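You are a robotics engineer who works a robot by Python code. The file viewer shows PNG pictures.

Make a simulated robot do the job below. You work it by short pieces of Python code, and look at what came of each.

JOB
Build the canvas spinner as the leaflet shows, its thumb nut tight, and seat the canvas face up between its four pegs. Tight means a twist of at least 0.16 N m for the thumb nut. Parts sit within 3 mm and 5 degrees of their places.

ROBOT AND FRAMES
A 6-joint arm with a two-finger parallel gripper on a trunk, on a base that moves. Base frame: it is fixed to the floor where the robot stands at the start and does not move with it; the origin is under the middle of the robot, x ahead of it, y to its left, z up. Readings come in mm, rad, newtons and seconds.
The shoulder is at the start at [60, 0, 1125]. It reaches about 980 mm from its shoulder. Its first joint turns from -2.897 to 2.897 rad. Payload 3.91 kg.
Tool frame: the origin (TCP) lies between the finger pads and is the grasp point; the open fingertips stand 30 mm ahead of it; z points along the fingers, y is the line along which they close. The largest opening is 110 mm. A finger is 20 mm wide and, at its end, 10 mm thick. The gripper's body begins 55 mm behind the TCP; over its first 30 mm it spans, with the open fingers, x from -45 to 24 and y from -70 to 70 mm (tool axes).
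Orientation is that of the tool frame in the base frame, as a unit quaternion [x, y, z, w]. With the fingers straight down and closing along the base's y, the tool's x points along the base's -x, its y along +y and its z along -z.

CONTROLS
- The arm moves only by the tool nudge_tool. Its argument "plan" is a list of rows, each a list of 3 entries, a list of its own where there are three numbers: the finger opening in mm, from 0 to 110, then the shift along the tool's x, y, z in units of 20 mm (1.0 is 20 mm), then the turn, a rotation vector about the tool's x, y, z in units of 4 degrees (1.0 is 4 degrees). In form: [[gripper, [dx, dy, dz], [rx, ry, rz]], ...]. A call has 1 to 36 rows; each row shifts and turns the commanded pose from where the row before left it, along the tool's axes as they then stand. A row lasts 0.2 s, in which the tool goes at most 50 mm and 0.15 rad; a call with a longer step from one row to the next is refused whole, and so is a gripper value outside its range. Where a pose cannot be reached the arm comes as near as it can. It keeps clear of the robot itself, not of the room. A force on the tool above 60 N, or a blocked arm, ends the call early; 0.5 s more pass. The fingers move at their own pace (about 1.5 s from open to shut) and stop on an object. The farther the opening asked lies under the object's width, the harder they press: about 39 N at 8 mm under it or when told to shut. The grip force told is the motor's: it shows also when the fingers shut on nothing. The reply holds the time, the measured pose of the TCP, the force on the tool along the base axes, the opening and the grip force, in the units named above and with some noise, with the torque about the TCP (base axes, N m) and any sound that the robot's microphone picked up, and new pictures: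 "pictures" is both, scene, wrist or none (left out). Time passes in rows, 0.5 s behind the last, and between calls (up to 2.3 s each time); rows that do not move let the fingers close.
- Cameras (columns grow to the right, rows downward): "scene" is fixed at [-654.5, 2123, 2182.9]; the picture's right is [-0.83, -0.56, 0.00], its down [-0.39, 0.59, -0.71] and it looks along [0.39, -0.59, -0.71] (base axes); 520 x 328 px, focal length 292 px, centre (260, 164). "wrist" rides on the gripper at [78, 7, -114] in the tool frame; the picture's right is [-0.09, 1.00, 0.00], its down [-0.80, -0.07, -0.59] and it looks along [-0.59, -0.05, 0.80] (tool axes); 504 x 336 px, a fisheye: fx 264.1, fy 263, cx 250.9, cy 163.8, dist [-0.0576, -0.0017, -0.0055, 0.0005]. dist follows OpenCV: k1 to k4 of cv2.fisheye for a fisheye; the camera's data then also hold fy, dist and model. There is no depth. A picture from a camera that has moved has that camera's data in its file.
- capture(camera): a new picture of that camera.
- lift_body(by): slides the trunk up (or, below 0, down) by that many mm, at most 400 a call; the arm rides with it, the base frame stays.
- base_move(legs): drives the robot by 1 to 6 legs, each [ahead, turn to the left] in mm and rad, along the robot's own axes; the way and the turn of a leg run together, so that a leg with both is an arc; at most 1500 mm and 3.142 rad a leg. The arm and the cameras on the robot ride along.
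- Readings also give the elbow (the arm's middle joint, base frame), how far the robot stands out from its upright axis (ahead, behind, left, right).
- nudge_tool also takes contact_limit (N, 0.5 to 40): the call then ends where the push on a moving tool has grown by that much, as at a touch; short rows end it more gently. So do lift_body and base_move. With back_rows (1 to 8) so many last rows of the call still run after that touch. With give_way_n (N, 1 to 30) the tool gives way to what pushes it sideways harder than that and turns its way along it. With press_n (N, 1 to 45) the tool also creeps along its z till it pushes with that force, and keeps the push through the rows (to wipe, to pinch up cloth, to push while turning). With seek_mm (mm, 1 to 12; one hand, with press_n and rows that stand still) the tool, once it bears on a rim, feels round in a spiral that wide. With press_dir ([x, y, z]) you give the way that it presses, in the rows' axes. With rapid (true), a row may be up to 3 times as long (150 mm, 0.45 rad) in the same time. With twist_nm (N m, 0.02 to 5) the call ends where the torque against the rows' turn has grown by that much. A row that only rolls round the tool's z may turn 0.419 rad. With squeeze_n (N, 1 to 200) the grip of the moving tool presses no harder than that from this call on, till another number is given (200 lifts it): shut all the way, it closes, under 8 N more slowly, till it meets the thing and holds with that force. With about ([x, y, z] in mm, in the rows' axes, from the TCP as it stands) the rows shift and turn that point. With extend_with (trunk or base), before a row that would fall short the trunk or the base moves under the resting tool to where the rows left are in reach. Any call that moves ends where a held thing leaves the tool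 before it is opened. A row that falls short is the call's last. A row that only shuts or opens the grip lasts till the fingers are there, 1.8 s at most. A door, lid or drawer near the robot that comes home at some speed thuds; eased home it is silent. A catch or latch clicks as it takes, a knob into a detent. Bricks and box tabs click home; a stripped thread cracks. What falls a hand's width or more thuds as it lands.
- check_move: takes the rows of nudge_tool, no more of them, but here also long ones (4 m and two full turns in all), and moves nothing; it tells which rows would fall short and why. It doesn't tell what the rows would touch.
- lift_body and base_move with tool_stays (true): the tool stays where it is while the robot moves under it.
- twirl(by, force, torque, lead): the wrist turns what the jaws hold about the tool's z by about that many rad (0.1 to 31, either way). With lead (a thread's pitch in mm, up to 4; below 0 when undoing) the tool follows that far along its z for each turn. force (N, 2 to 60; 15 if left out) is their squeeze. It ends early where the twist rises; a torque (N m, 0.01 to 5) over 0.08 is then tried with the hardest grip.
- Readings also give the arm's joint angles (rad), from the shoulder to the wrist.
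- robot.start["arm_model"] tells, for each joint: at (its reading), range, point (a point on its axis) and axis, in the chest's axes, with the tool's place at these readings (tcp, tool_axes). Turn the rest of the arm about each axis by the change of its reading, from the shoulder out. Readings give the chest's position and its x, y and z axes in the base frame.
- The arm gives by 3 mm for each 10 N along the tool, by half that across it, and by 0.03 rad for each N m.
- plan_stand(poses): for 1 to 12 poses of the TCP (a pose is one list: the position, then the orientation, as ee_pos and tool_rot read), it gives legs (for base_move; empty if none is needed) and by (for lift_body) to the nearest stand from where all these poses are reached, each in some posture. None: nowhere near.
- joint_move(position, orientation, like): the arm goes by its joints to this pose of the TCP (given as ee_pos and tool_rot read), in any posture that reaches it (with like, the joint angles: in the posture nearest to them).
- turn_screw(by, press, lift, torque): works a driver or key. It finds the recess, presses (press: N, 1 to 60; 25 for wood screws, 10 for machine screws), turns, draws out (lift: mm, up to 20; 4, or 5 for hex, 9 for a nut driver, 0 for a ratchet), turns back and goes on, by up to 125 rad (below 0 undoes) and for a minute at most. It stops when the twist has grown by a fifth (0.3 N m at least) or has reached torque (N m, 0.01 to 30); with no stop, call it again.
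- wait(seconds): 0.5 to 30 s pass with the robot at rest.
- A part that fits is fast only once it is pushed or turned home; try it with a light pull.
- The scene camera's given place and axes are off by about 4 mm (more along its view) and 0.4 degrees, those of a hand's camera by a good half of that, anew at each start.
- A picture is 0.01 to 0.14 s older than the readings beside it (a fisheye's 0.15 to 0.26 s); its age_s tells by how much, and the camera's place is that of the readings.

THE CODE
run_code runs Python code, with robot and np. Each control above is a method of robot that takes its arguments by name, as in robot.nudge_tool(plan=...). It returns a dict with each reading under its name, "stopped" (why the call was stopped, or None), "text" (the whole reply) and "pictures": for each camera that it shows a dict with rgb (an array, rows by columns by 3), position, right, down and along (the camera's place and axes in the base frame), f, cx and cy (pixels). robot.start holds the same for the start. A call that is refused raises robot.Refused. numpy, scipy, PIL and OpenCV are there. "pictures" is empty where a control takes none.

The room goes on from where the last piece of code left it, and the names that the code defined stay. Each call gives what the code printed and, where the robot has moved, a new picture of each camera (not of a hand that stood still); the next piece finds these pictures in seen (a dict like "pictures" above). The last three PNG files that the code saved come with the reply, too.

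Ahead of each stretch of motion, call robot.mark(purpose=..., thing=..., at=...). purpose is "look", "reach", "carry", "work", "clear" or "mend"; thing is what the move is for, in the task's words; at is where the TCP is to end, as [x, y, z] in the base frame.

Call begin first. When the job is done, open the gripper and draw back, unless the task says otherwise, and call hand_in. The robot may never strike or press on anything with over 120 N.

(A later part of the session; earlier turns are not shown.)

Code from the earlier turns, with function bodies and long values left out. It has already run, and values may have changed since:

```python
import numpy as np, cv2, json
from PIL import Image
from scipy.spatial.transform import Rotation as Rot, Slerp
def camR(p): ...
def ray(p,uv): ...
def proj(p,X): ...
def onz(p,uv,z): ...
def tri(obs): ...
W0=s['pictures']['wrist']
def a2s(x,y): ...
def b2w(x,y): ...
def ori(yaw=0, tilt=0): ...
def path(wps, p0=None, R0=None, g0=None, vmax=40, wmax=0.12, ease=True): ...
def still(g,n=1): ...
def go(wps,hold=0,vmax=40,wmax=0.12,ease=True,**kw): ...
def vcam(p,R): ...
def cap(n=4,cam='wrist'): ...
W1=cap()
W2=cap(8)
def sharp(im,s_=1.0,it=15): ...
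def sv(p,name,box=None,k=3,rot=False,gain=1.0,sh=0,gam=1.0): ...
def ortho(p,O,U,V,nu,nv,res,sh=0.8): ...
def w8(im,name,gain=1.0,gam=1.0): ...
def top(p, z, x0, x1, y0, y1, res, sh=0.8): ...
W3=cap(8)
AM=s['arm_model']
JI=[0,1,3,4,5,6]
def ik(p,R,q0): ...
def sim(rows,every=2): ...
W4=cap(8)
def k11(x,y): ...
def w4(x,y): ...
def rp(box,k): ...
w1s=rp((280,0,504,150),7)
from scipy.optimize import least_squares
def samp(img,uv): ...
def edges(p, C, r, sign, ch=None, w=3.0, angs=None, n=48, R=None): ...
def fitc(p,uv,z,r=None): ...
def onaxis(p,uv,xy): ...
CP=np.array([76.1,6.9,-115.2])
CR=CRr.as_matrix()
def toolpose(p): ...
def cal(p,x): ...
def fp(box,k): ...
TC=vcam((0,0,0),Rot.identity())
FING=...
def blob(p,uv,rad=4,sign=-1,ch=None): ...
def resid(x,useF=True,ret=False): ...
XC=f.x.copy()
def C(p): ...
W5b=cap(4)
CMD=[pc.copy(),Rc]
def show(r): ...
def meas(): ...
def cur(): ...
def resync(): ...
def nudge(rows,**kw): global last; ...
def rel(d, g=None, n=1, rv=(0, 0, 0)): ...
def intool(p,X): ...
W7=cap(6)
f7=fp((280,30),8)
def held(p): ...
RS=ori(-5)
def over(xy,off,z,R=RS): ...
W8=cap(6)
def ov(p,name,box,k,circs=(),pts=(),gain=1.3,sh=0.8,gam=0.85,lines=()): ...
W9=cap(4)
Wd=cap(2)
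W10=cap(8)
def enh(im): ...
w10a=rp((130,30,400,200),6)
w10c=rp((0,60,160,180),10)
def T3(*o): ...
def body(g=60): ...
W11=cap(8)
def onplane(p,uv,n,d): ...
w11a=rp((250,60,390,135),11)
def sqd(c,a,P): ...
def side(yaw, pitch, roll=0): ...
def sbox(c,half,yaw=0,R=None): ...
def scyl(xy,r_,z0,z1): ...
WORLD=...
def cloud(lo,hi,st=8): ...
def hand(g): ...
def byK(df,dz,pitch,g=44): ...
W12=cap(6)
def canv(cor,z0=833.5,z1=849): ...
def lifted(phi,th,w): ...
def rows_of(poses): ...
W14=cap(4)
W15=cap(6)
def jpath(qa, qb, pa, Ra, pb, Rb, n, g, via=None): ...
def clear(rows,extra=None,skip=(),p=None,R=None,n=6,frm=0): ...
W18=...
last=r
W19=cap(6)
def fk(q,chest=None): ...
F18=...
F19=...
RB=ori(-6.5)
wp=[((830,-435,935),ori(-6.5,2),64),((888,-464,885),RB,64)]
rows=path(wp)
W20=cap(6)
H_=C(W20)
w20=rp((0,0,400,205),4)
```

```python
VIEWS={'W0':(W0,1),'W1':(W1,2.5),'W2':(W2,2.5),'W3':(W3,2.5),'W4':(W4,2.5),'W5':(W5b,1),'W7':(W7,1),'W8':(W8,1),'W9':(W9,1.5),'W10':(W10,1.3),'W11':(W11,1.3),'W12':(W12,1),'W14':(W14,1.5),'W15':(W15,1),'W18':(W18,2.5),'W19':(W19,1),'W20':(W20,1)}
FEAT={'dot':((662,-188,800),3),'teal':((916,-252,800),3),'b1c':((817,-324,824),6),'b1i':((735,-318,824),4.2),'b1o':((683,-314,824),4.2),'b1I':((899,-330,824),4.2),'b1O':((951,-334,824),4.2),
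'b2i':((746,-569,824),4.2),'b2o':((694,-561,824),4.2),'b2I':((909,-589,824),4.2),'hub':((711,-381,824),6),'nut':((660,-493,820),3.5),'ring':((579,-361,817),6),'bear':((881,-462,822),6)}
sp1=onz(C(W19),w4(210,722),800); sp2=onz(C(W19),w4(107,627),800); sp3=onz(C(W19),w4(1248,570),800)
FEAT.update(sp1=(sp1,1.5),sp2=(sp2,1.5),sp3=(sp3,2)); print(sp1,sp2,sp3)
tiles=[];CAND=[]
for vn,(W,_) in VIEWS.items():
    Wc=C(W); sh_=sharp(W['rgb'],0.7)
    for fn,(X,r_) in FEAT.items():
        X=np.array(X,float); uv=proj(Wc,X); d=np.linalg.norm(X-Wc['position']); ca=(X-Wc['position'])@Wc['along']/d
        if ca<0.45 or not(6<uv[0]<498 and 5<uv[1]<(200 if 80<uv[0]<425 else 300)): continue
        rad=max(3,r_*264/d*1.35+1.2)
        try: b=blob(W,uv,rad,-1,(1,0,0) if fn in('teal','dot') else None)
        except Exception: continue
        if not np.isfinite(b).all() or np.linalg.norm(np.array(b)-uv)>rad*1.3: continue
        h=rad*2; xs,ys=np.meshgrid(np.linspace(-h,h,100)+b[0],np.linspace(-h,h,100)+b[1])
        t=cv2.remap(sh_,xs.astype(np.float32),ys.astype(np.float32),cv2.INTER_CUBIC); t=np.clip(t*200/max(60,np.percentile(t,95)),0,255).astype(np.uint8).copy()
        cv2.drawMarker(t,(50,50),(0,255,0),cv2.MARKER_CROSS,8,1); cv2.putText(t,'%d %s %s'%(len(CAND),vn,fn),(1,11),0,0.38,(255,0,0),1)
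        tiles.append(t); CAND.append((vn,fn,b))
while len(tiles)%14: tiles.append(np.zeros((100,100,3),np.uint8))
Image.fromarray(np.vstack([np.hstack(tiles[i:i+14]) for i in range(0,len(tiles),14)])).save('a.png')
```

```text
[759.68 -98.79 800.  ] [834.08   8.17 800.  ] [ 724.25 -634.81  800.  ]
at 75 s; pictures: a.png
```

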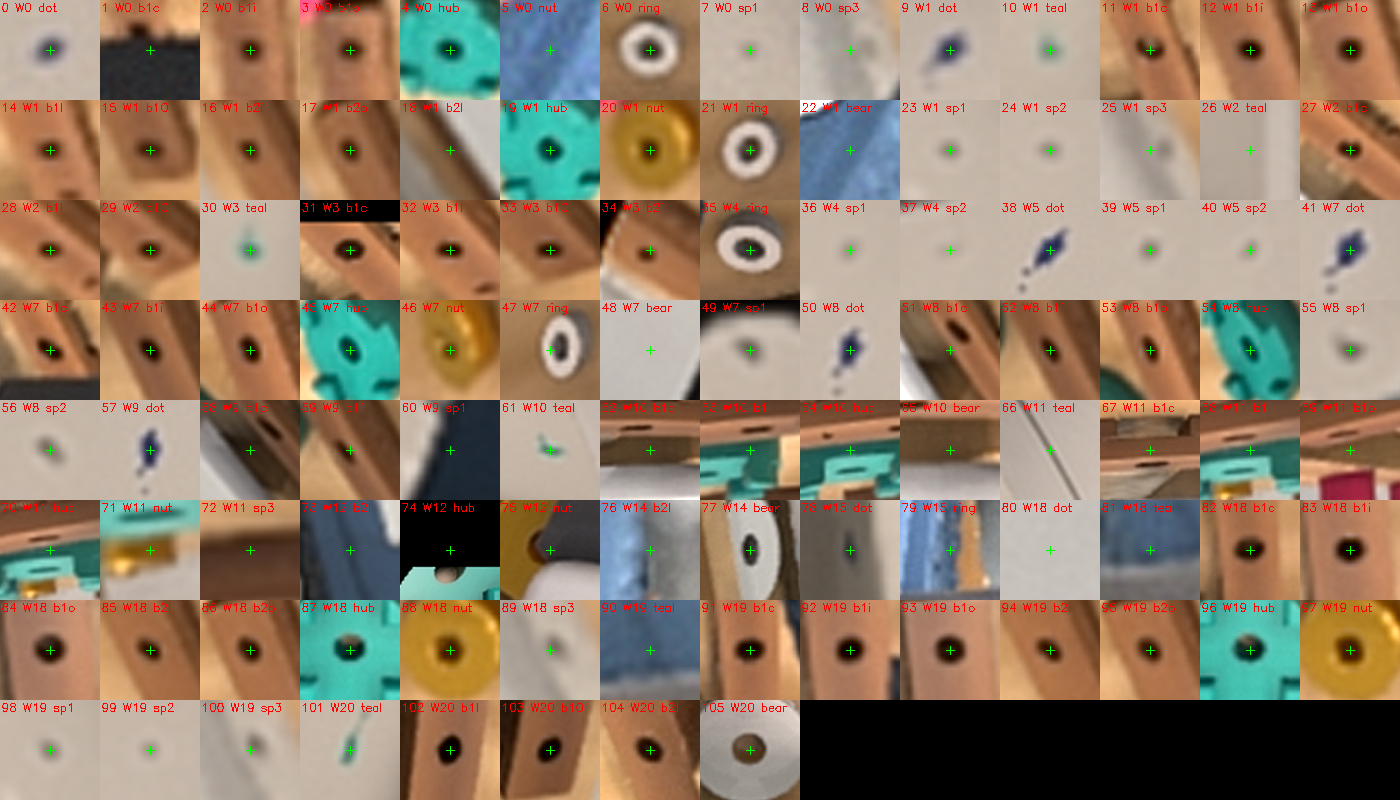

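```python
bad={1,5,8,11,18,22,25,26,34,46,47,48,51,54,58,59,60,62,63,64,65,66,67,68,69,70,71,72,73,74,75,76,79,80,81,89,90,100,87,96}
OBS=[c for i,c in enumerate(CAND) if i not in bad]
OBS+=[('W10','b1i',w10c(250,903)),('W10','b1o',w10c(912,815)),('W10','b1c',w10a(955,688)),('W10','hub',w10c(453,735)),('W10','b1I',w10a(476,669)),('W10','b1O',w10a(264,651)),
      ('W11','b1I',w11a(410,614)),('W11','b1c',w4(755,767)),('W11','b1i',w4(1086,729)),('W11','b1o',w4(1262,694)),('W11','hub',w4(1090,695)),('W19','hub',w4(802,699)),('W18','hub',w4(848,711)),
      ('W12','nut',(80,238))][:-1]
vn_=[v for v in VIEWS if any(o[0]==v for o in OBS)]; fn_=[f for f in FEAT if sum(o[1]==f for o in OBS)>1]; OBS=[o for o in OBS if o[1] in fn_]
TP={v:toolpose(VIEWS[v][0]) for v in vn_}; base={k:v for k,v in TC.items()}
def mk(t,R,x):
    M=R.as_matrix()@Rot.from_rotvec(np.radians(x[3:6])).as_matrix()@CR; d=dict(base); d.update(position=t+R.apply(CP+x[:3]),right=M[:,0],down=M[:,1],along=M[:,2]); return d
def resB(z,ret=False):
    x=z[:9]; dv=z[9:9+6*len(vn_)].reshape(-1,6); X=z[9+6*len(vn_):].reshape(-1,3)
    out=list(x[:3]/2.3)+list(x[3:6]/0.25)+[(x[6]-9.5)/1,x[7]/0.5,x[8]/1.0]
    T=mk(np.zeros(3),Rot.identity(),x)
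    for w,sy,sx,uv in FING: out+=list((proj(T,(sx*x[6],sy*(w/2+x[7]),30+x[8]))-np.array(uv))/0.7)
    cams={}
    for i,v in enumerate(vn_):
        k=VIEWS[v][1]; out+=list(dv[i,:3]/(0.6*k))+list(dv[i,3:]/(0.1*k)); cams[v]=mk(TP[v][0]+dv[i,:3],Rot.from_rotvec(np.radians(dv[i,3:]))*TP[v][1],x)
    Xd=dict(zip(fn_,X))
    for v,f_,uv in OBS: out+=list((proj(cams[v],Xd[f_])-np.array(uv))/0.3)
    zs=[Xd[k][2] for k in fn_ if k[:2] in('b1','b2')]; out+=list((np.array(zs)-np.mean(zs))/0.3)
    zs=[Xd[k][2] for k in ('dot','teal','sp1','sp2')]; out+=list((np.array(zs)-np.mean(zs))/0.3)
    return (x,dv,Xd) if ret else np.array(out)
z0=np.r_[XC,np.zeros(6*len(vn_)),np.concatenate([np.array(FEAT[f][0],float) for f in fn_])]
fB=least_squares(resB,z0,loss='soft_l1',max_nfev=25)
x,dv,Xd=resB(fB.x,True); print(x,fB.cost,len(fB.fun)); print(np.sqrt(np.diag(np.linalg.inv(fB.jac.T@fB.jac)))[:9])
for v,d in zip(vn_,dv): print(v,d)
for k,v in Xd.items(): print(k,v)
```

```text
[ 1.65  0.86 -0.24 -0.07  0.07  0.08  9.51  0.52 -2.01] 23.649619969166736 288
[0.55 0.33 0.77 0.09 0.1  0.08 0.22 0.36 1.11]
W0 [-0.08  0.19  0.12  0.06 -0.   -0.  ]
W1 [-0.09  0.92 -0.37 -0.03  0.07 -0.12]
W2 [-0.6   0.09 -0.49  0.09  0.09 -0.09]
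W3 [ 0.11  0.57  0.06  0.06 -0.04  0.03]
W4 [ 1.65  0.85  0.37  0.1  -0.12 -0.04]
W5 [ 0.16 -0.1  -0.08 -0.03  0.02 -0.03]
W7 [-0.04 -0.28  0.44 -0.09  0.02  0.05]
W8 [ 0.11 -0.21  0.3  -0.01 -0.03 -0.05]
W9 [-0.23  0.02 -0.06  0.01  0.01 -0.02]
W10 [ 0.36 -0.82  0.45  0.   -0.01 -0.01]
W11 [-0.2  -0.07 -0.35 -0.03  0.    0.07]
W14 [ 0.08  0.25  0.01  0.01 -0.    0.01]
W15 [-0.17 -0.05 -1.58 -0.    0.07 -0.  ]
W18 [ 1.01  0.34  1.31  0.08 -0.48 -0.25]
W19 [-0.39  0.42 -0.44  0.05  0.05  0.19]
W20 [ 0.1  -0.06  0.16  0.   -0.   -0.  ]
dot [ 662.1  -187.45  800.74]
teal [ 917.75 -251.48  800.65]
b1c [ 817.05 -322.87  825.78]
b1i [ 735.35 -317.18  825.72]
b1o [ 683.5  -313.35  825.79]
b1I [ 898.48 -328.5   825.82]
b1O [ 950.05 -332.03  825.75]
b2i [ 747.22 -568.04  825.76]
b2o [ 695.76 -560.72  825.76]
hub [ 710.97 -379.69  826.06]
nut [ 661.38 -491.74  821.83]
ring [ 580.12 -358.82  819.07]
bear [ 878.05 -460.76  826.86]
sp1 [757.39 -96.97 800.72]
sp2 [831.95  11.6  800.67]
at 75 s; pictures: none, as the robot has not moved
```

```python
XC=x.copy(); TCc=C(TC)
print('spindle foot',T3((W7,f7(430,386)),(W1,w1s(1098,838)),(W4,w4(33,545))))
fd=fp((170,20),5); f9=fp((170,50),7)
print('tip',T3((W7,f7(646,635)),(W8,fp((200,50),9)(437,660)),(Wd,fd(433,462)),(W1,w1s(965,722))))
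for z in (833,836,839):
    c_=onz(C(W7),f7(425,385),z); print(z,fitc(C(W7),edges(C(W7),c_,27.5,-1,w=2.5,angs=np.arange(-170,-60,5).tolist()+np.arange(130,185,5).tolist()),z),onz(C(W7),f7(646,635),z+75))
H_=C(W20); c_=onz(H_,w20(595,438),825.5); cb=fitc(H_,edges(H_,c_,21.5,-1,ch=(0,0,1),w=3,angs=np.arange(-100,100,8)),825.5); print(cb)
resync()
T=np.array([cb[0],cb[1],844.5])
r=nudge(path([(T+[1,0,22],RB,62),(T,RB,58)],vmax=18)+still(0,1),squeeze_n=25,pictures='wrist')
W21=cap(4); sv(W21,'a.png',box=(170,60,330,205),k=7,gain=1.4,sh=0.8)
```

```text
spindle foot ([701.0, 0.9, 833.6], [0.14, 1.1, 1.1])
tip ([700.8, 0.2, 909.6], [0.66, 0.95, 1.09, 0.73])
833 [701.48   1.06  28.24   0.09] [701.4    1.31 908.  ]
836 [700.41   0.23  27.89   0.09] [699.86   0.13 911.  ]
839 [699.33  -0.59  27.55   0.09] [698.31  -1.06 914.  ]
[ 878.23 -461.09   21.59    0.1 ]
{'stopped': None, 't': 77.5, 'ee_pos': [878.2, -460.0, 845.6], 'contact_force': [-0.3, -0.1, 0.6], 'wrist_torque': [0.0, 0.01, -0.02], 'width': 41.5, 'grasp_force': 23.1, 'joint angles': [0.316, 1.087, 0.0, 1.243, 0.003, 0.817, -0.351]}
  meas [ 877.63 -459.57  845.3 ] meas-cmd [-0.6   1.52  0.8 ] [ 0.24  0.2  -0.1 ]
at 78 s; pictures: scene, wrist, a.png
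```

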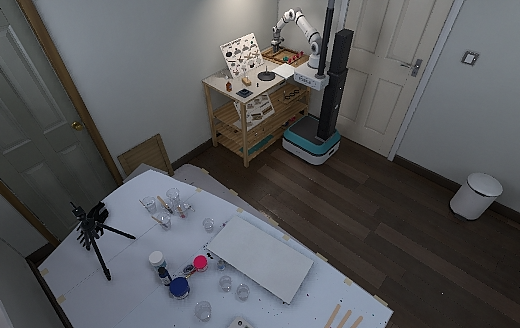

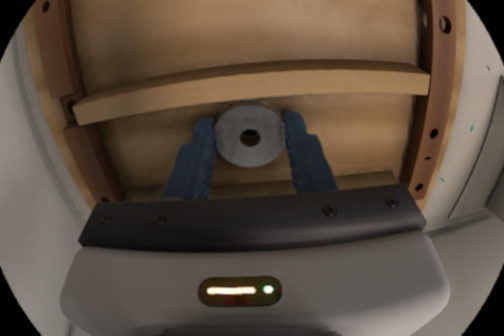

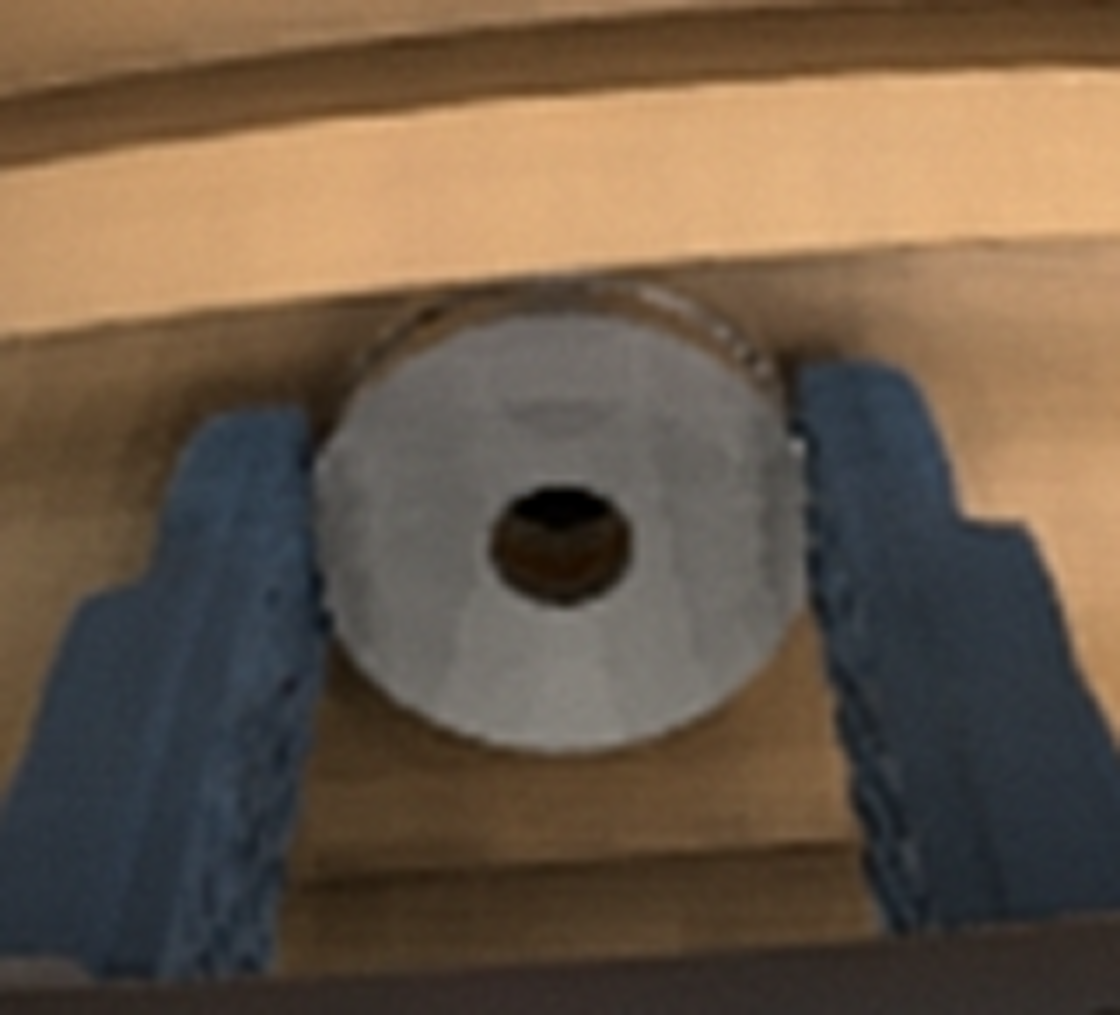

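```python
H=held(W21)
for z in (18,20,22):
    c_=onz(H,fp((170,60),7)(562,545),z); print(z,fitc(H,edges(H,c_,21.7,-1,ch=(0,0,1),w=2.5,angs=np.arange(-55,56,6).tolist()+np.arange(125,236,6).tolist()),z),fitc(H,edges(H,c_,6.2,1,ch=(0,0,1),w=2),z))
for k in ('bear',): pass
p0,R0=cur()
wp=[(p0+[-3,2,45],RB,0),((810,-335,950),ori(-6),0),((697,-62,962),RS,0)]
rows=path(wp); clear(rows,extra=cloud((-22,-22,19),(22,22,36)),frm=1)
robot.mark(purpose='carry',thing='bearing',at=[701,0,873])
r=nudge(rows+still(0,2),pictures='wrist')
W22=cap(6); SP=np.array([701.2,0.9,0])
ov(C(W22),'a.png',(260,30,400,170),8,circs=[(SP+[0,0,909],3),(SP+[0,0,836.5],27),(SP+[0,0,894],6)],gain=1.6)
```

```text
18 [-0.99 -0.03 21.46  0.17] [-1.02  0.03  5.89  0.06]
20 [-2.18 -0.14 21.79  0.16] [-2.2  -0.09  5.98  0.06]
22 [-3.36 -0.26 22.11  0.14] [-3.38 -0.2   6.07  0.06]
clear: [(('held', 'rail1'), (6.7, 1)), (('finger', 'rail1'), (20.0, 1)), (('held', 'rail2'), (25.7, 1)), (('held', 'board'), (30.1, 1)), (('finger', 'spindle'), (35.4, 14)), (('finger', 'board'), (36.1, 1))]
{'stopped': None, 't': 81.0, 'ee_pos': [696.7, -61.0, 962.1], 'contact_force': [0.4, 0.1, -0.2], 'wrist_torque': [0.0, 0.04, 0.0], 'width': 41.4, 'grasp_force': 22.8, 'joint angles': [-0.387, 0.449, 0.0, 2.169, 0.01, 0.525, 0.321]}
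  > mean force: [-0.07, 0.5, -1.61]
  meas [695.33 -60.77 961.71] meas-cmd [-1.67  1.23 -0.29] [ 0.24  0.23 -0.19]
at 81 s; pictures: scene, wrist, a.png
```

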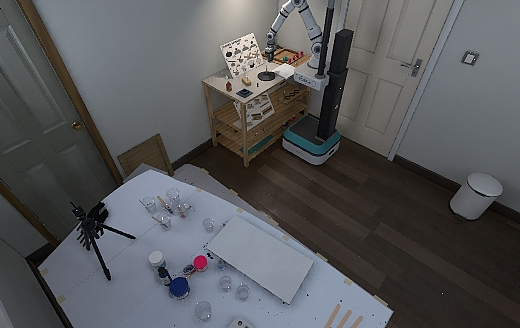

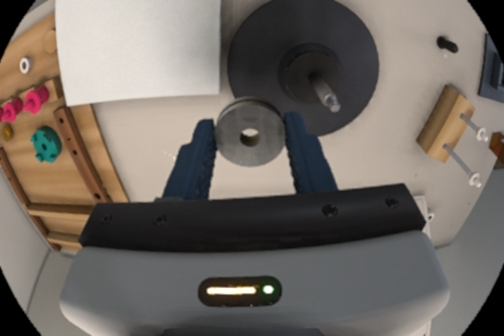

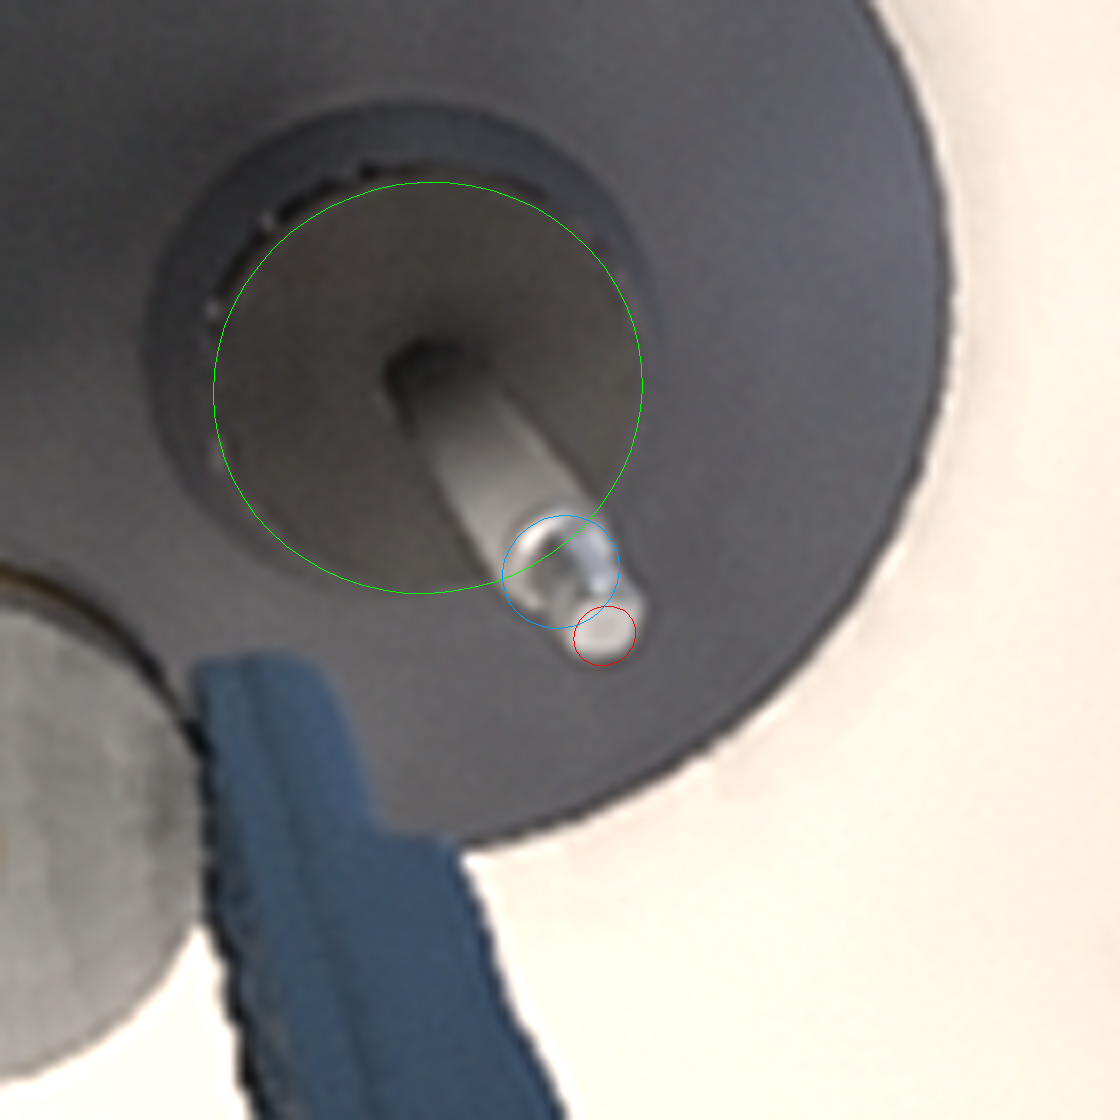

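```python
def basefit(W,angs=None,z=804.0):
    Wc=C(W); angs=np.arange(0,360,4) if angs is None else angs
    E=[]
    img=Wc['rgb'].mean(2)
    for a in angs:
        d=np.array([np.cos(np.radians(a)),np.sin(np.radians(a)),0]); ui=proj(Wc,SP+[0,0,z]+d*80); uo=proj(Wc,SP+[0,0,z]+d*92)
        if not(2<ui[1]<195 and 2<uo[1]<195 and 60<uo[0]<450): continue
        vi,vo=samp(img,ui[None])[0],samp(img,uo[None])[0]
        ci=np.array([samp(Wc['rgb'][...,k],ui[None])[0] for k in range(3)])
        if vo>1.5*vi and vo>70 and ci[2]<1.3*ci[0]+3 and ci[0]<1.2*ci[2]+3: E+=list(edges(Wc,SP+[0,0,z],86,1,w=4,angs=[a]))
    f=fitc(Wc,np.array(E),z); return f,len(E)
for W in (W7,W8,W9,Wd,W22): print(basefit(W))
resync()
OFF=(-1.9,-0.1); T=over(SP,OFF,950)
r=go([(T+[-1,-14,8],RS,0),(T,RS,0)],hold=2,vmax=25,pictures='wrist')
W23=cap(6); print(basefit(W23),intool(W23,SP+[0,0,909]),toolpose(W23)[0])
ov(C(W23),'a.png',(200,40,300,175),8,circs=[(SP+[0,0,909],3),(SP+[0,0,836.5],27),(SP+[0,0,836.5],6)],gain=2.2,gam=0.75)
```

```text
(array([702.98,   2.03,  86.77,   0.2 ]), 48)
(array([702.47,  -0.21,  86.9 ,   0.26]), 48)
(array([703.4 ,   0.03,  88.06,   0.34]), 54)
(array([701.84,  -0.59,  87.34,   0.12]), 70)
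(array([701.31,   1.52,  86.66,   0.25]), 46)
{'stopped': None, 't': 82.5, 'ee_pos': [699.4, 0.9, 951.6], 'contact_force': [0.7, 0.1, -1.0], 'wrist_torque': [-0.02, 0.03, -0.02], 'width': 41.4, 'grasp_force': 22.9, 'joint angles': [-0.522, 0.504, 0.0, 2.105, -0.007, 0.532, 0.461]}
  > mean force: [-0.27, 0.21, -0.89]
  meas [698.62   0.77 952.04] meas-cmd [-0.69 -0.39  2.04] [-0.25 -0.    0.43]
(array([701.97,   0.16,  87.16,   0.81]), 54) [-3.29  0.71 43.48] [697.85   0.65 952.48]
at 83 s; pictures: scene, wrist, a.png
```

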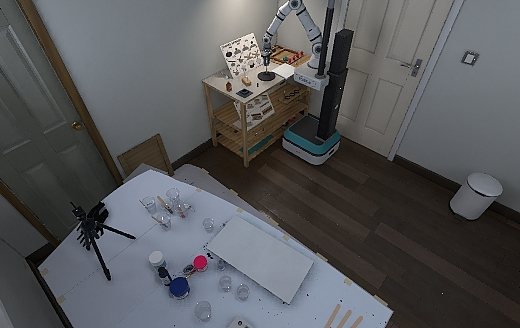

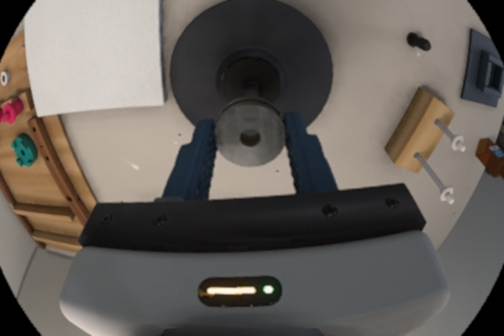

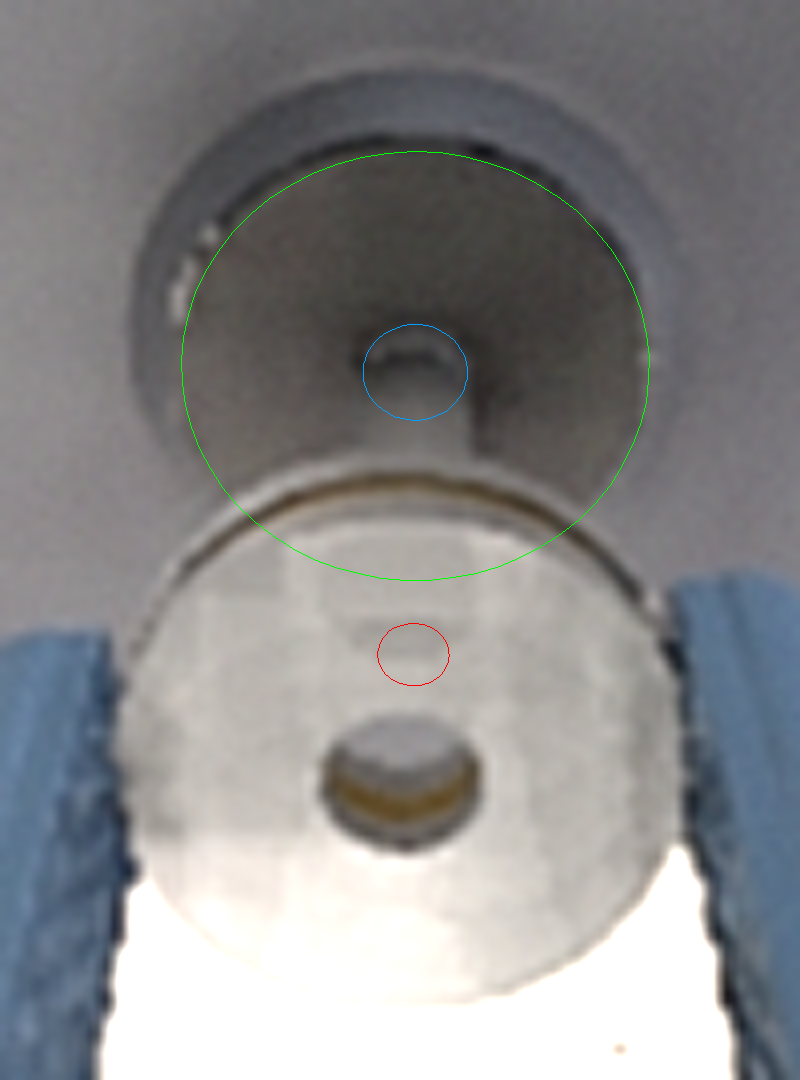

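```python
resync()
d=RS.apply([-0.6,0.4,0])
r=nudge(rel(d+[0,0,-4],0,1)+rel((0,0,-80),0,16),contact_limit=7,pictures='wrist')
W24=cap(3); ov(C(W24),'a.png',(170,50,330,200),6,circs=[(SP+[0,0,909],3),(SP+[0,0,836.5],27)],gain=1.6)
```

```text
{'stopped': "stopped in row 17: the force on the tool changed by as much as was asked; the commanded pose now lies on the row's line, as far along as the tool got", 't': 86.7, 'ee_pos': [698.4, -0.1, 872.4], 'contact_force': [-0.8, -1.8, -1.3], 'wrist_torque': [-0.08, -0.01, 0.01], 'width': 41.4, 'grasp_force': 23.1, 'joint angles': [-0.524, 0.688, 0.0, 2.096, -0.01, 0.36, 0.466]}
  > stopped in row 17: the force on the tool changed by as much as was asked; the commanded pose now lies on the row's line, as far along as the tool got
  meas [699.31   1.11 872.05] meas-cmd [ 0.06 -0.01  4.01] [-0.    0.01 -0.  ]
at 87 s; pictures: scene, wrist, a.png
```

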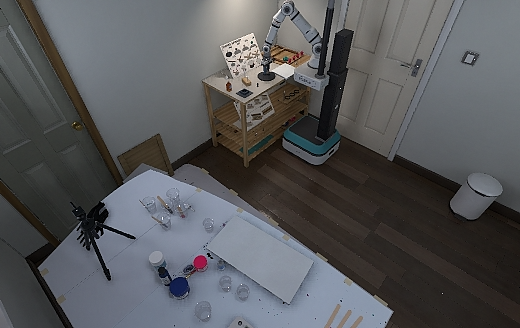

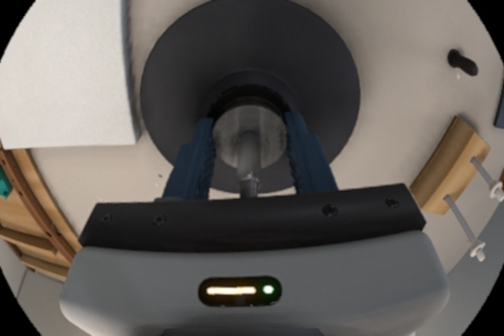

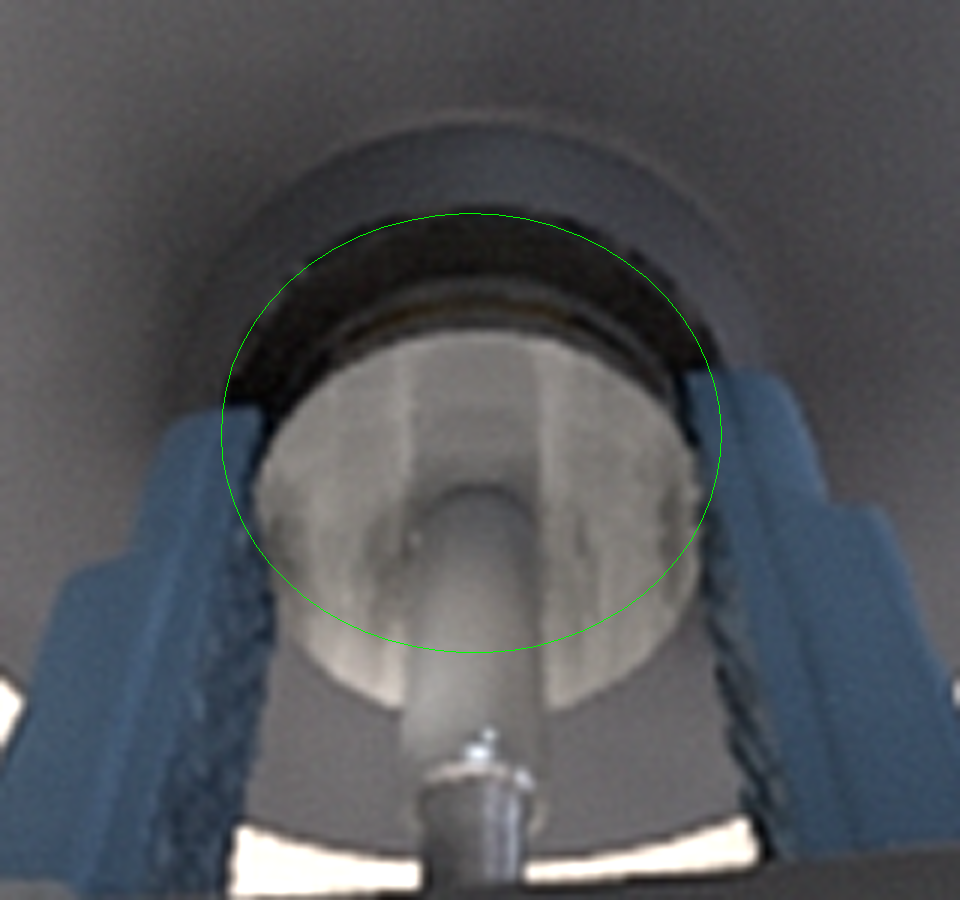

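```python
WORLD['bar1']=sbox((817,-322.9,817.7),(151,11,8),-4); WORLD['bar2']=sbox((828,-579.5,817.7),(151,11,8),-8.1); WORLD['board']=sbox((758,-447,805),(240,171,4.6),-6.5)
WORLD['hub']=scyl((711,-379.7),28,809,835); WORLD['rail1']=sbox((843,-452,823),(7,110,13),-6.5); WORLD['rail2']=sbox((931,-462,823),(7,110,13),-6.5)
WORLD['canvas']=sbox((586,-169.5,813),(100,100,8),R=Rot.from_euler('ZX',[-12,-2],degrees=True))
p0,R0=cur(); RH=ori(-4)
wp=[(p0+[0,0,45],RS,60),(p0+[1,-12,82],RS,64),((708,-250,945),RH,70),((711,-378,885),RH,72)]
rows=still(58,1)+path(wp,g0=58); clear(rows,frm=1)
robot.mark(purpose='clear',thing='bearing',at=[float(v) for v in p0+[1,-12,82]])
r=nudge(rows[:5],squeeze_n=200,pictures='none') if False else None
robot.mark(purpose='reach',thing='hub',at=[711,-380,844])
r=nudge(rows+still(72,2),squeeze_n=200,pictures='wrist')
W25=cap(6); ov(C(W25),'a.png',(190,40,310,150),9,circs=[((711,-379.7,826),28),((711,-379.7,826),6.3)],gain=1.6)
```

```text
clear: [(('finger', 'boss'), (10.7, 1)), (('finger', 'spindle'), (15.5, 5)), (('finger', 'hub'), (21.0, 14)), (('body', 'spindle'), (25.8, 1)), (('finger', 'bar1'), (29.8, 14)), (('finger', 'base'), (33.7, 1))]
{'stopped': None, 't': 90.7, 'ee_pos': [708.4, -379.6, 887.5], 'contact_force': [-0.4, -0.3, 0.3], 'wrist_torque': [0.0, 0.02, -0.01], 'width': 72.1, 'grasp_force': 0.0, 'joint angles': [0.323, 0.691, 0.0, 2.002, 0.007, 0.447, -0.408]}
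  > mean force: [-0.47, 0.34, 0.14]
  meas [ 708.29 -379.54  887.85] meas-cmd [-2.71 -1.54  2.85] [ 0.13 -0.15 -0.04]
at 91 s; pictures: scene, wrist, a.png
```

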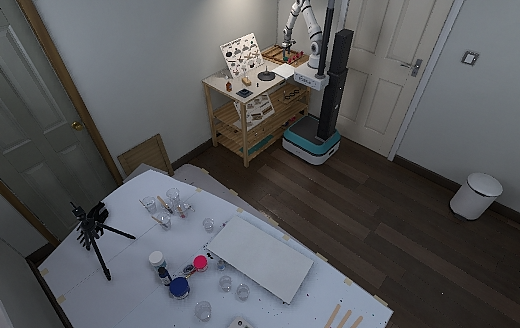

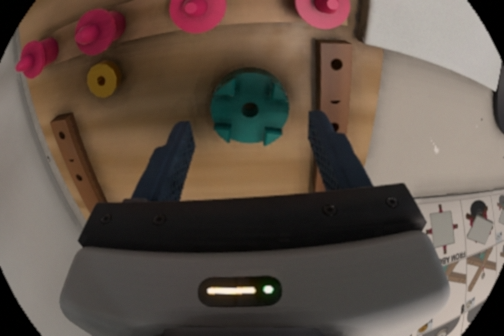

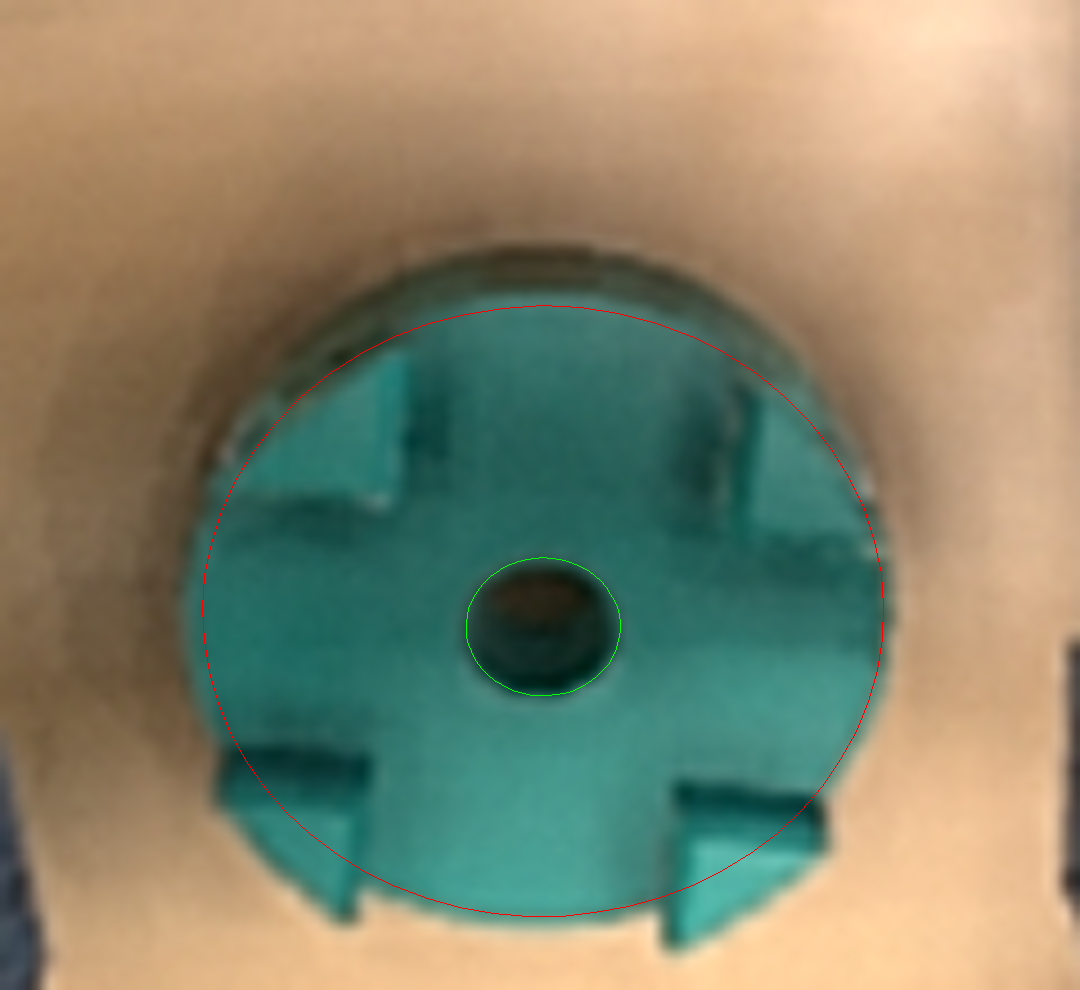

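```python
f25=fp((190,40),9); H_=C(W25)
a_,b_=onz(H_,f25(222,745),826),onz(H_,f25(820,795),826); print(a_,b_,np.degrees(np.arctan2(*(b_-a_)[1::-1]))-90)
a_,b_=onz(H_,f25(370,757),826),onz(H_,f25(675,782),826); print(a_,b_,np.linalg.norm(b_-a_))
a_,b_=onz(H_,f25(345,922),835),onz(H_,f25(672,950),835); print(a_,b_,np.degrees(np.arctan2(*(b_-a_)[1::-1]))-90)
a_,b_=onz(H_,f25(388,508),835),onz(H_,f25(745,540),835); print(a_,b_,np.degrees(np.arctan2(*(b_-a_)[1::-1]))-90)
ch=fitc(H_,edges(H_,(711,-379.7,826),29,1,ch=(1,-.5,0),w=3,angs=list(range(-20,15,4))+list(range(70,100,4))+list(range(-112,-80,4))),826); print(ch)
resync(); RH=ori(-5)
T=np.array([ch[0],ch[1],844.5])
r=nudge(path([(T+[-0.5,0,22],RH,72),(T,RH,70)],vmax=18)+still(0,1),squeeze_n=25,pictures='wrist')
W26=cap(4); sv(W26,'a.png',box=(170,60,330,205),k=7,gain=1.5,sh=0.8)
```

```text
[ 717.2  -408.16  826.  ] [ 730.31 -358.88  826.  ] -14.892336738488268
[ 720.55 -396.02  826.  ] [ 727.16 -370.99  826.  ] 25.89020422830052
[ 731.   -399.71  835.  ] [ 738.23 -373.16  835.  ] -15.227482746359627
[ 694.94 -388.94  835.  ] [ 701.95 -362.55  835.  ] -14.870980678037611
[ 711.11 -380.06   28.99    0.57]
{'stopped': None, 't': 93.2, 'ee_pos': [715.3, -378.7, 841.2], 'contact_force': [0.0, -0.8, 1.2], 'wrist_torque': [0.05, -0.02, 0.02], 'width': 56.7, 'grasp_force': 22.0, 'joint angles': [0.318, 0.798, 0.0, 1.97, 0.005, 0.374, -0.382]}
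  meas [ 714.78 -379.28  841.05] meas-cmd [ 3.67  0.78 -3.45] [ 0.1  -0.07  0.04]
at 93 s; pictures: scene, wrist, a.png
```

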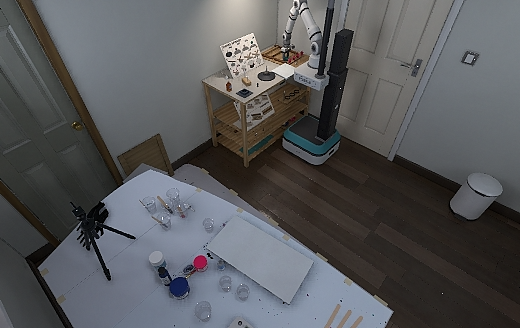

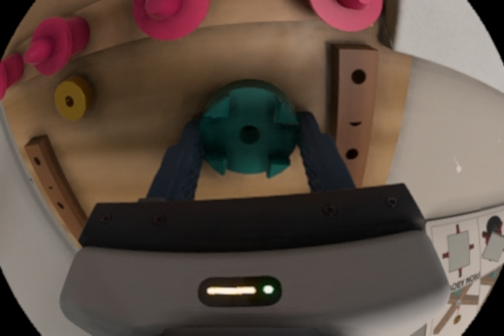

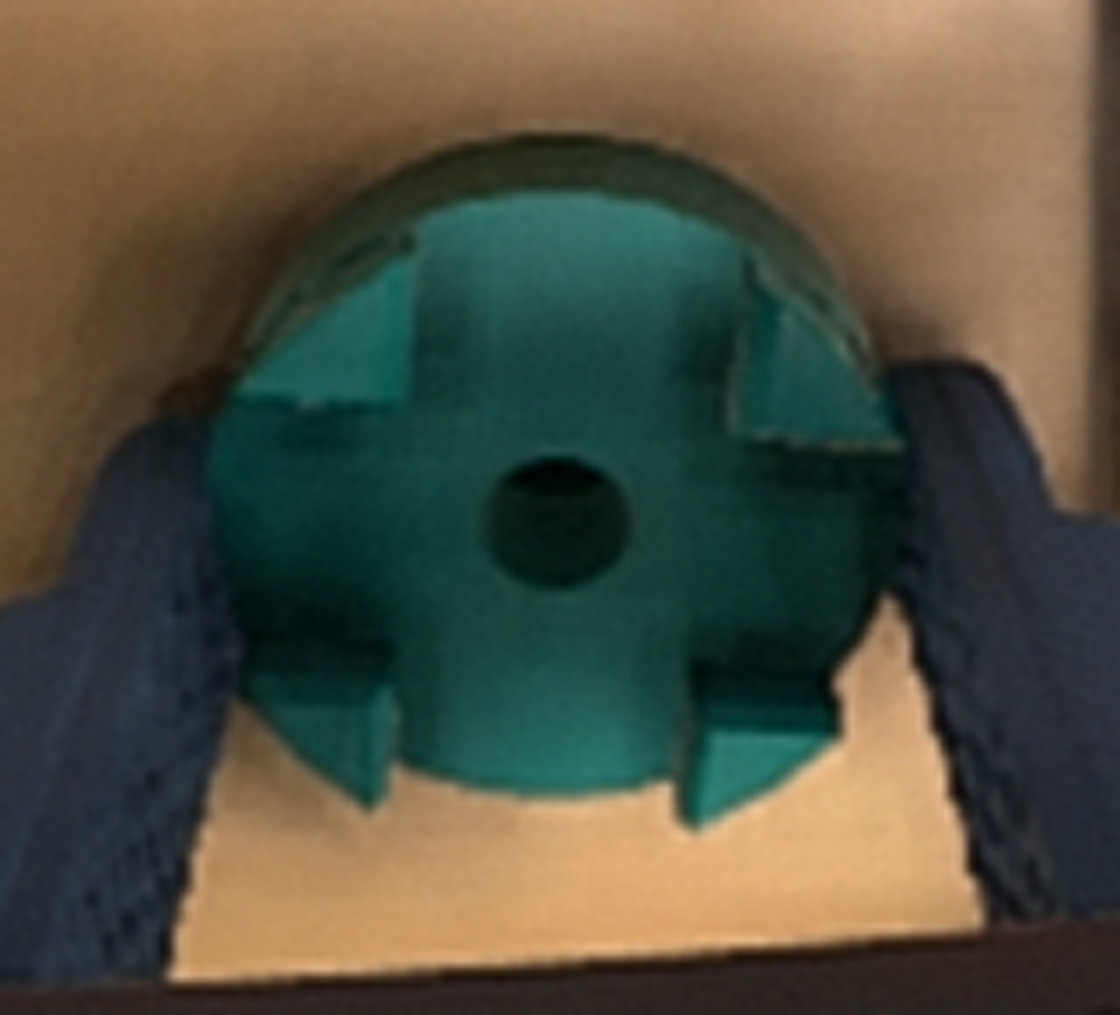

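```python
H=held(W26)
for z in (13,15,17):
    c_=onz(H,fp((170,60),7)(557,522),z); print(z,fitc(H,edges(H,c_,29,1,ch=(1,-.5,0),w=2.5,angs=np.arange(172,205,4).tolist()),z,29),fitc(H,edges(H,c_,6.3,1,ch=(0,1,0),w=2),z))
c_=onz(H,fp((170,60),7)(557,522),15); OFF=fitc(H,edges(H,c_,6.3,1,ch=(0,1,0),w=2),15)[:2]
def blend(k):
    t,R=meas(); CMD[0]=CMD[0]+k*(t-CMD[0]); CMD[1]=Rot.from_rotvec(k*(R*CMD[1].inv()).as_rotvec())*CMD[1]
blend(0.8)
p0,R0=cur(); T=over(SP,OFF,909+31.5+7)
wp=[(p0+[0,4,45],RH,0),((708,-230,950),RS,0),(T+[0,-30,14],RS,0)]
rows=path(wp); clear(rows,extra=cloud((-26,-29,5),(32,29,32)),frm=1,skip=('hub',))
def slowin(rows,T,R,g,v=10,hold=3):
    p,Q=cur()
    for _,d,rv in rows: p=p+Q.apply(np.array(d)*20); Q=Q*Rot.from_rotvec(np.radians(np.array(rv)*4))
    return rows+path([(T,R,g)],p0=p,R0=Q,g0=g,vmax=v,ease=False)+still(g,hold)
robot.mark(purpose='carry',thing='hub',at=[701,0,884])
r=nudge(slowin(rows,T,RS,0,v=11),pictures='wrist')
W27=cap(6); bf=basefit(W27); print(bf,intool(W27,[bf[0][0]-1.4,bf[0][1],909]),OFF,toolpose(W27)[0])
ov(C(W27),'a.png',(190,30,310,185),7,circs=[(SP+[0,0,909],3),(SP+[0,0,836.5],27),(SP+[0,0,853],21.7)],gain=2.0,gam=0.75)
```

```text
13 [ 5.1   0.18 29.    0.08] [4.05 0.11 5.97 0.13]
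15 [ 3.52  0.   29.    0.08] [ 2.9  -0.01  6.06  0.13]
17 [ 1.93 -0.17 29.    0.08] [ 1.75 -0.13  6.16  0.13]
clear: [(('finger', 'bar1'), (18.5, 1)), (('held', 'spindle'), (21.5, 12)), (('finger', 'spindle'), (23.4, 11)), (('held', 'bar1'), (24.3, 1)), (('held', 'board'), (28.0, 1)), (('finger', 'board'), (30.0, 1))]
{'stopped': None, 't': 97.3, 'ee_pos': [707.0, 1.2, 946.9], 'contact_force': [-0.2, 0.7, -0.9], 'wrist_torque': [0.0, 0.03, -0.02], 'width': 56.7, 'grasp_force': 21.4, 'joint angles': [-0.517, 0.525, 0.0, 2.082, 0.002, 0.532, 0.454]}
  > mean force: [-0.01, -0.26, -0.75]
  meas [706.14   1.1  947.48] meas-cmd [ 2.05  0.44 -0.02] [ 0.07 -0.13 -0.01]
(array([701.32,  -0.9 ,  87.14,   0.12]), 46) [ 5.26 -2.39 39.05] [ 2.9  -0.01] [705.28   0.99 948.06]
at 97 s; pictures: scene, wrist, a.png
```

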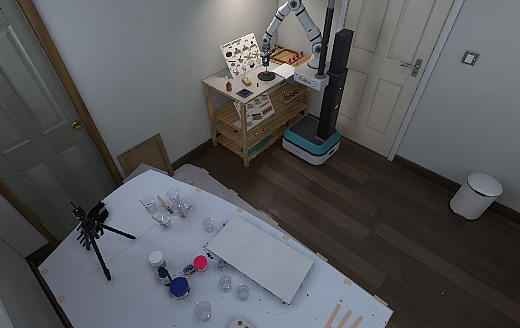

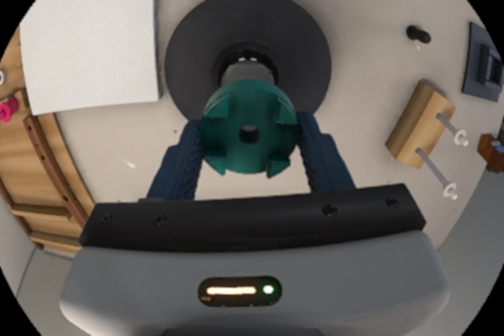

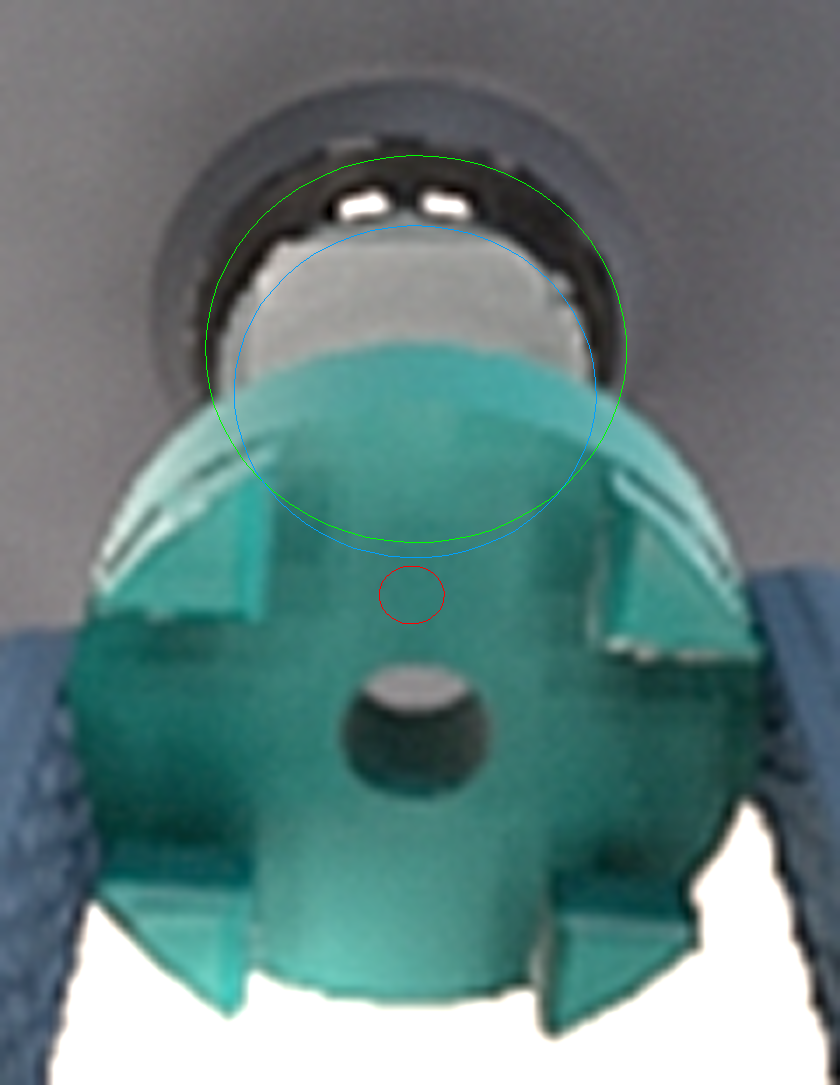

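```python
resync()
d=RS.apply([2.15,-1.7,0])
r=nudge(rel(d+[0,0,-3],0,1)+rel((0,0,-65),0,13),contact_limit=7,pictures='wrist')
W28=cap(3); ov(C(W28),'a.png',(170,50,330,200),6,circs=[(SP+[0,0,909],3),(SP+[0,0,869],29)],gain=1.6)
```

```text
{'stopped': "stopped in row 14: the force on the tool changed by as much as was asked; the commanded pose now lies on the row's line, as far along as the tool got", 't': 100.7, 'ee_pos': [703.2, -1.4, 885.5], 'contact_force': [1.4, -0.6, 0.1], 'wrist_torque': [0.05, 0.01, 0.0], 'width': 56.7, 'grasp_force': 21.8, 'joint angles': [-0.518, 0.658, 0.0, 2.091, -0.002, 0.398, 0.459]}
  > stopped in row 14: the force on the tool changed by as much as was asked; the commanded pose now lies on the row's line, as far along as the tool got
  meas [703.05  -0.27 885.64] meas-cmd [-0.8   0.14  6.15] [-0.17  0.3   0.07]
at 101 s; pictures: scene, wrist, a.png
```

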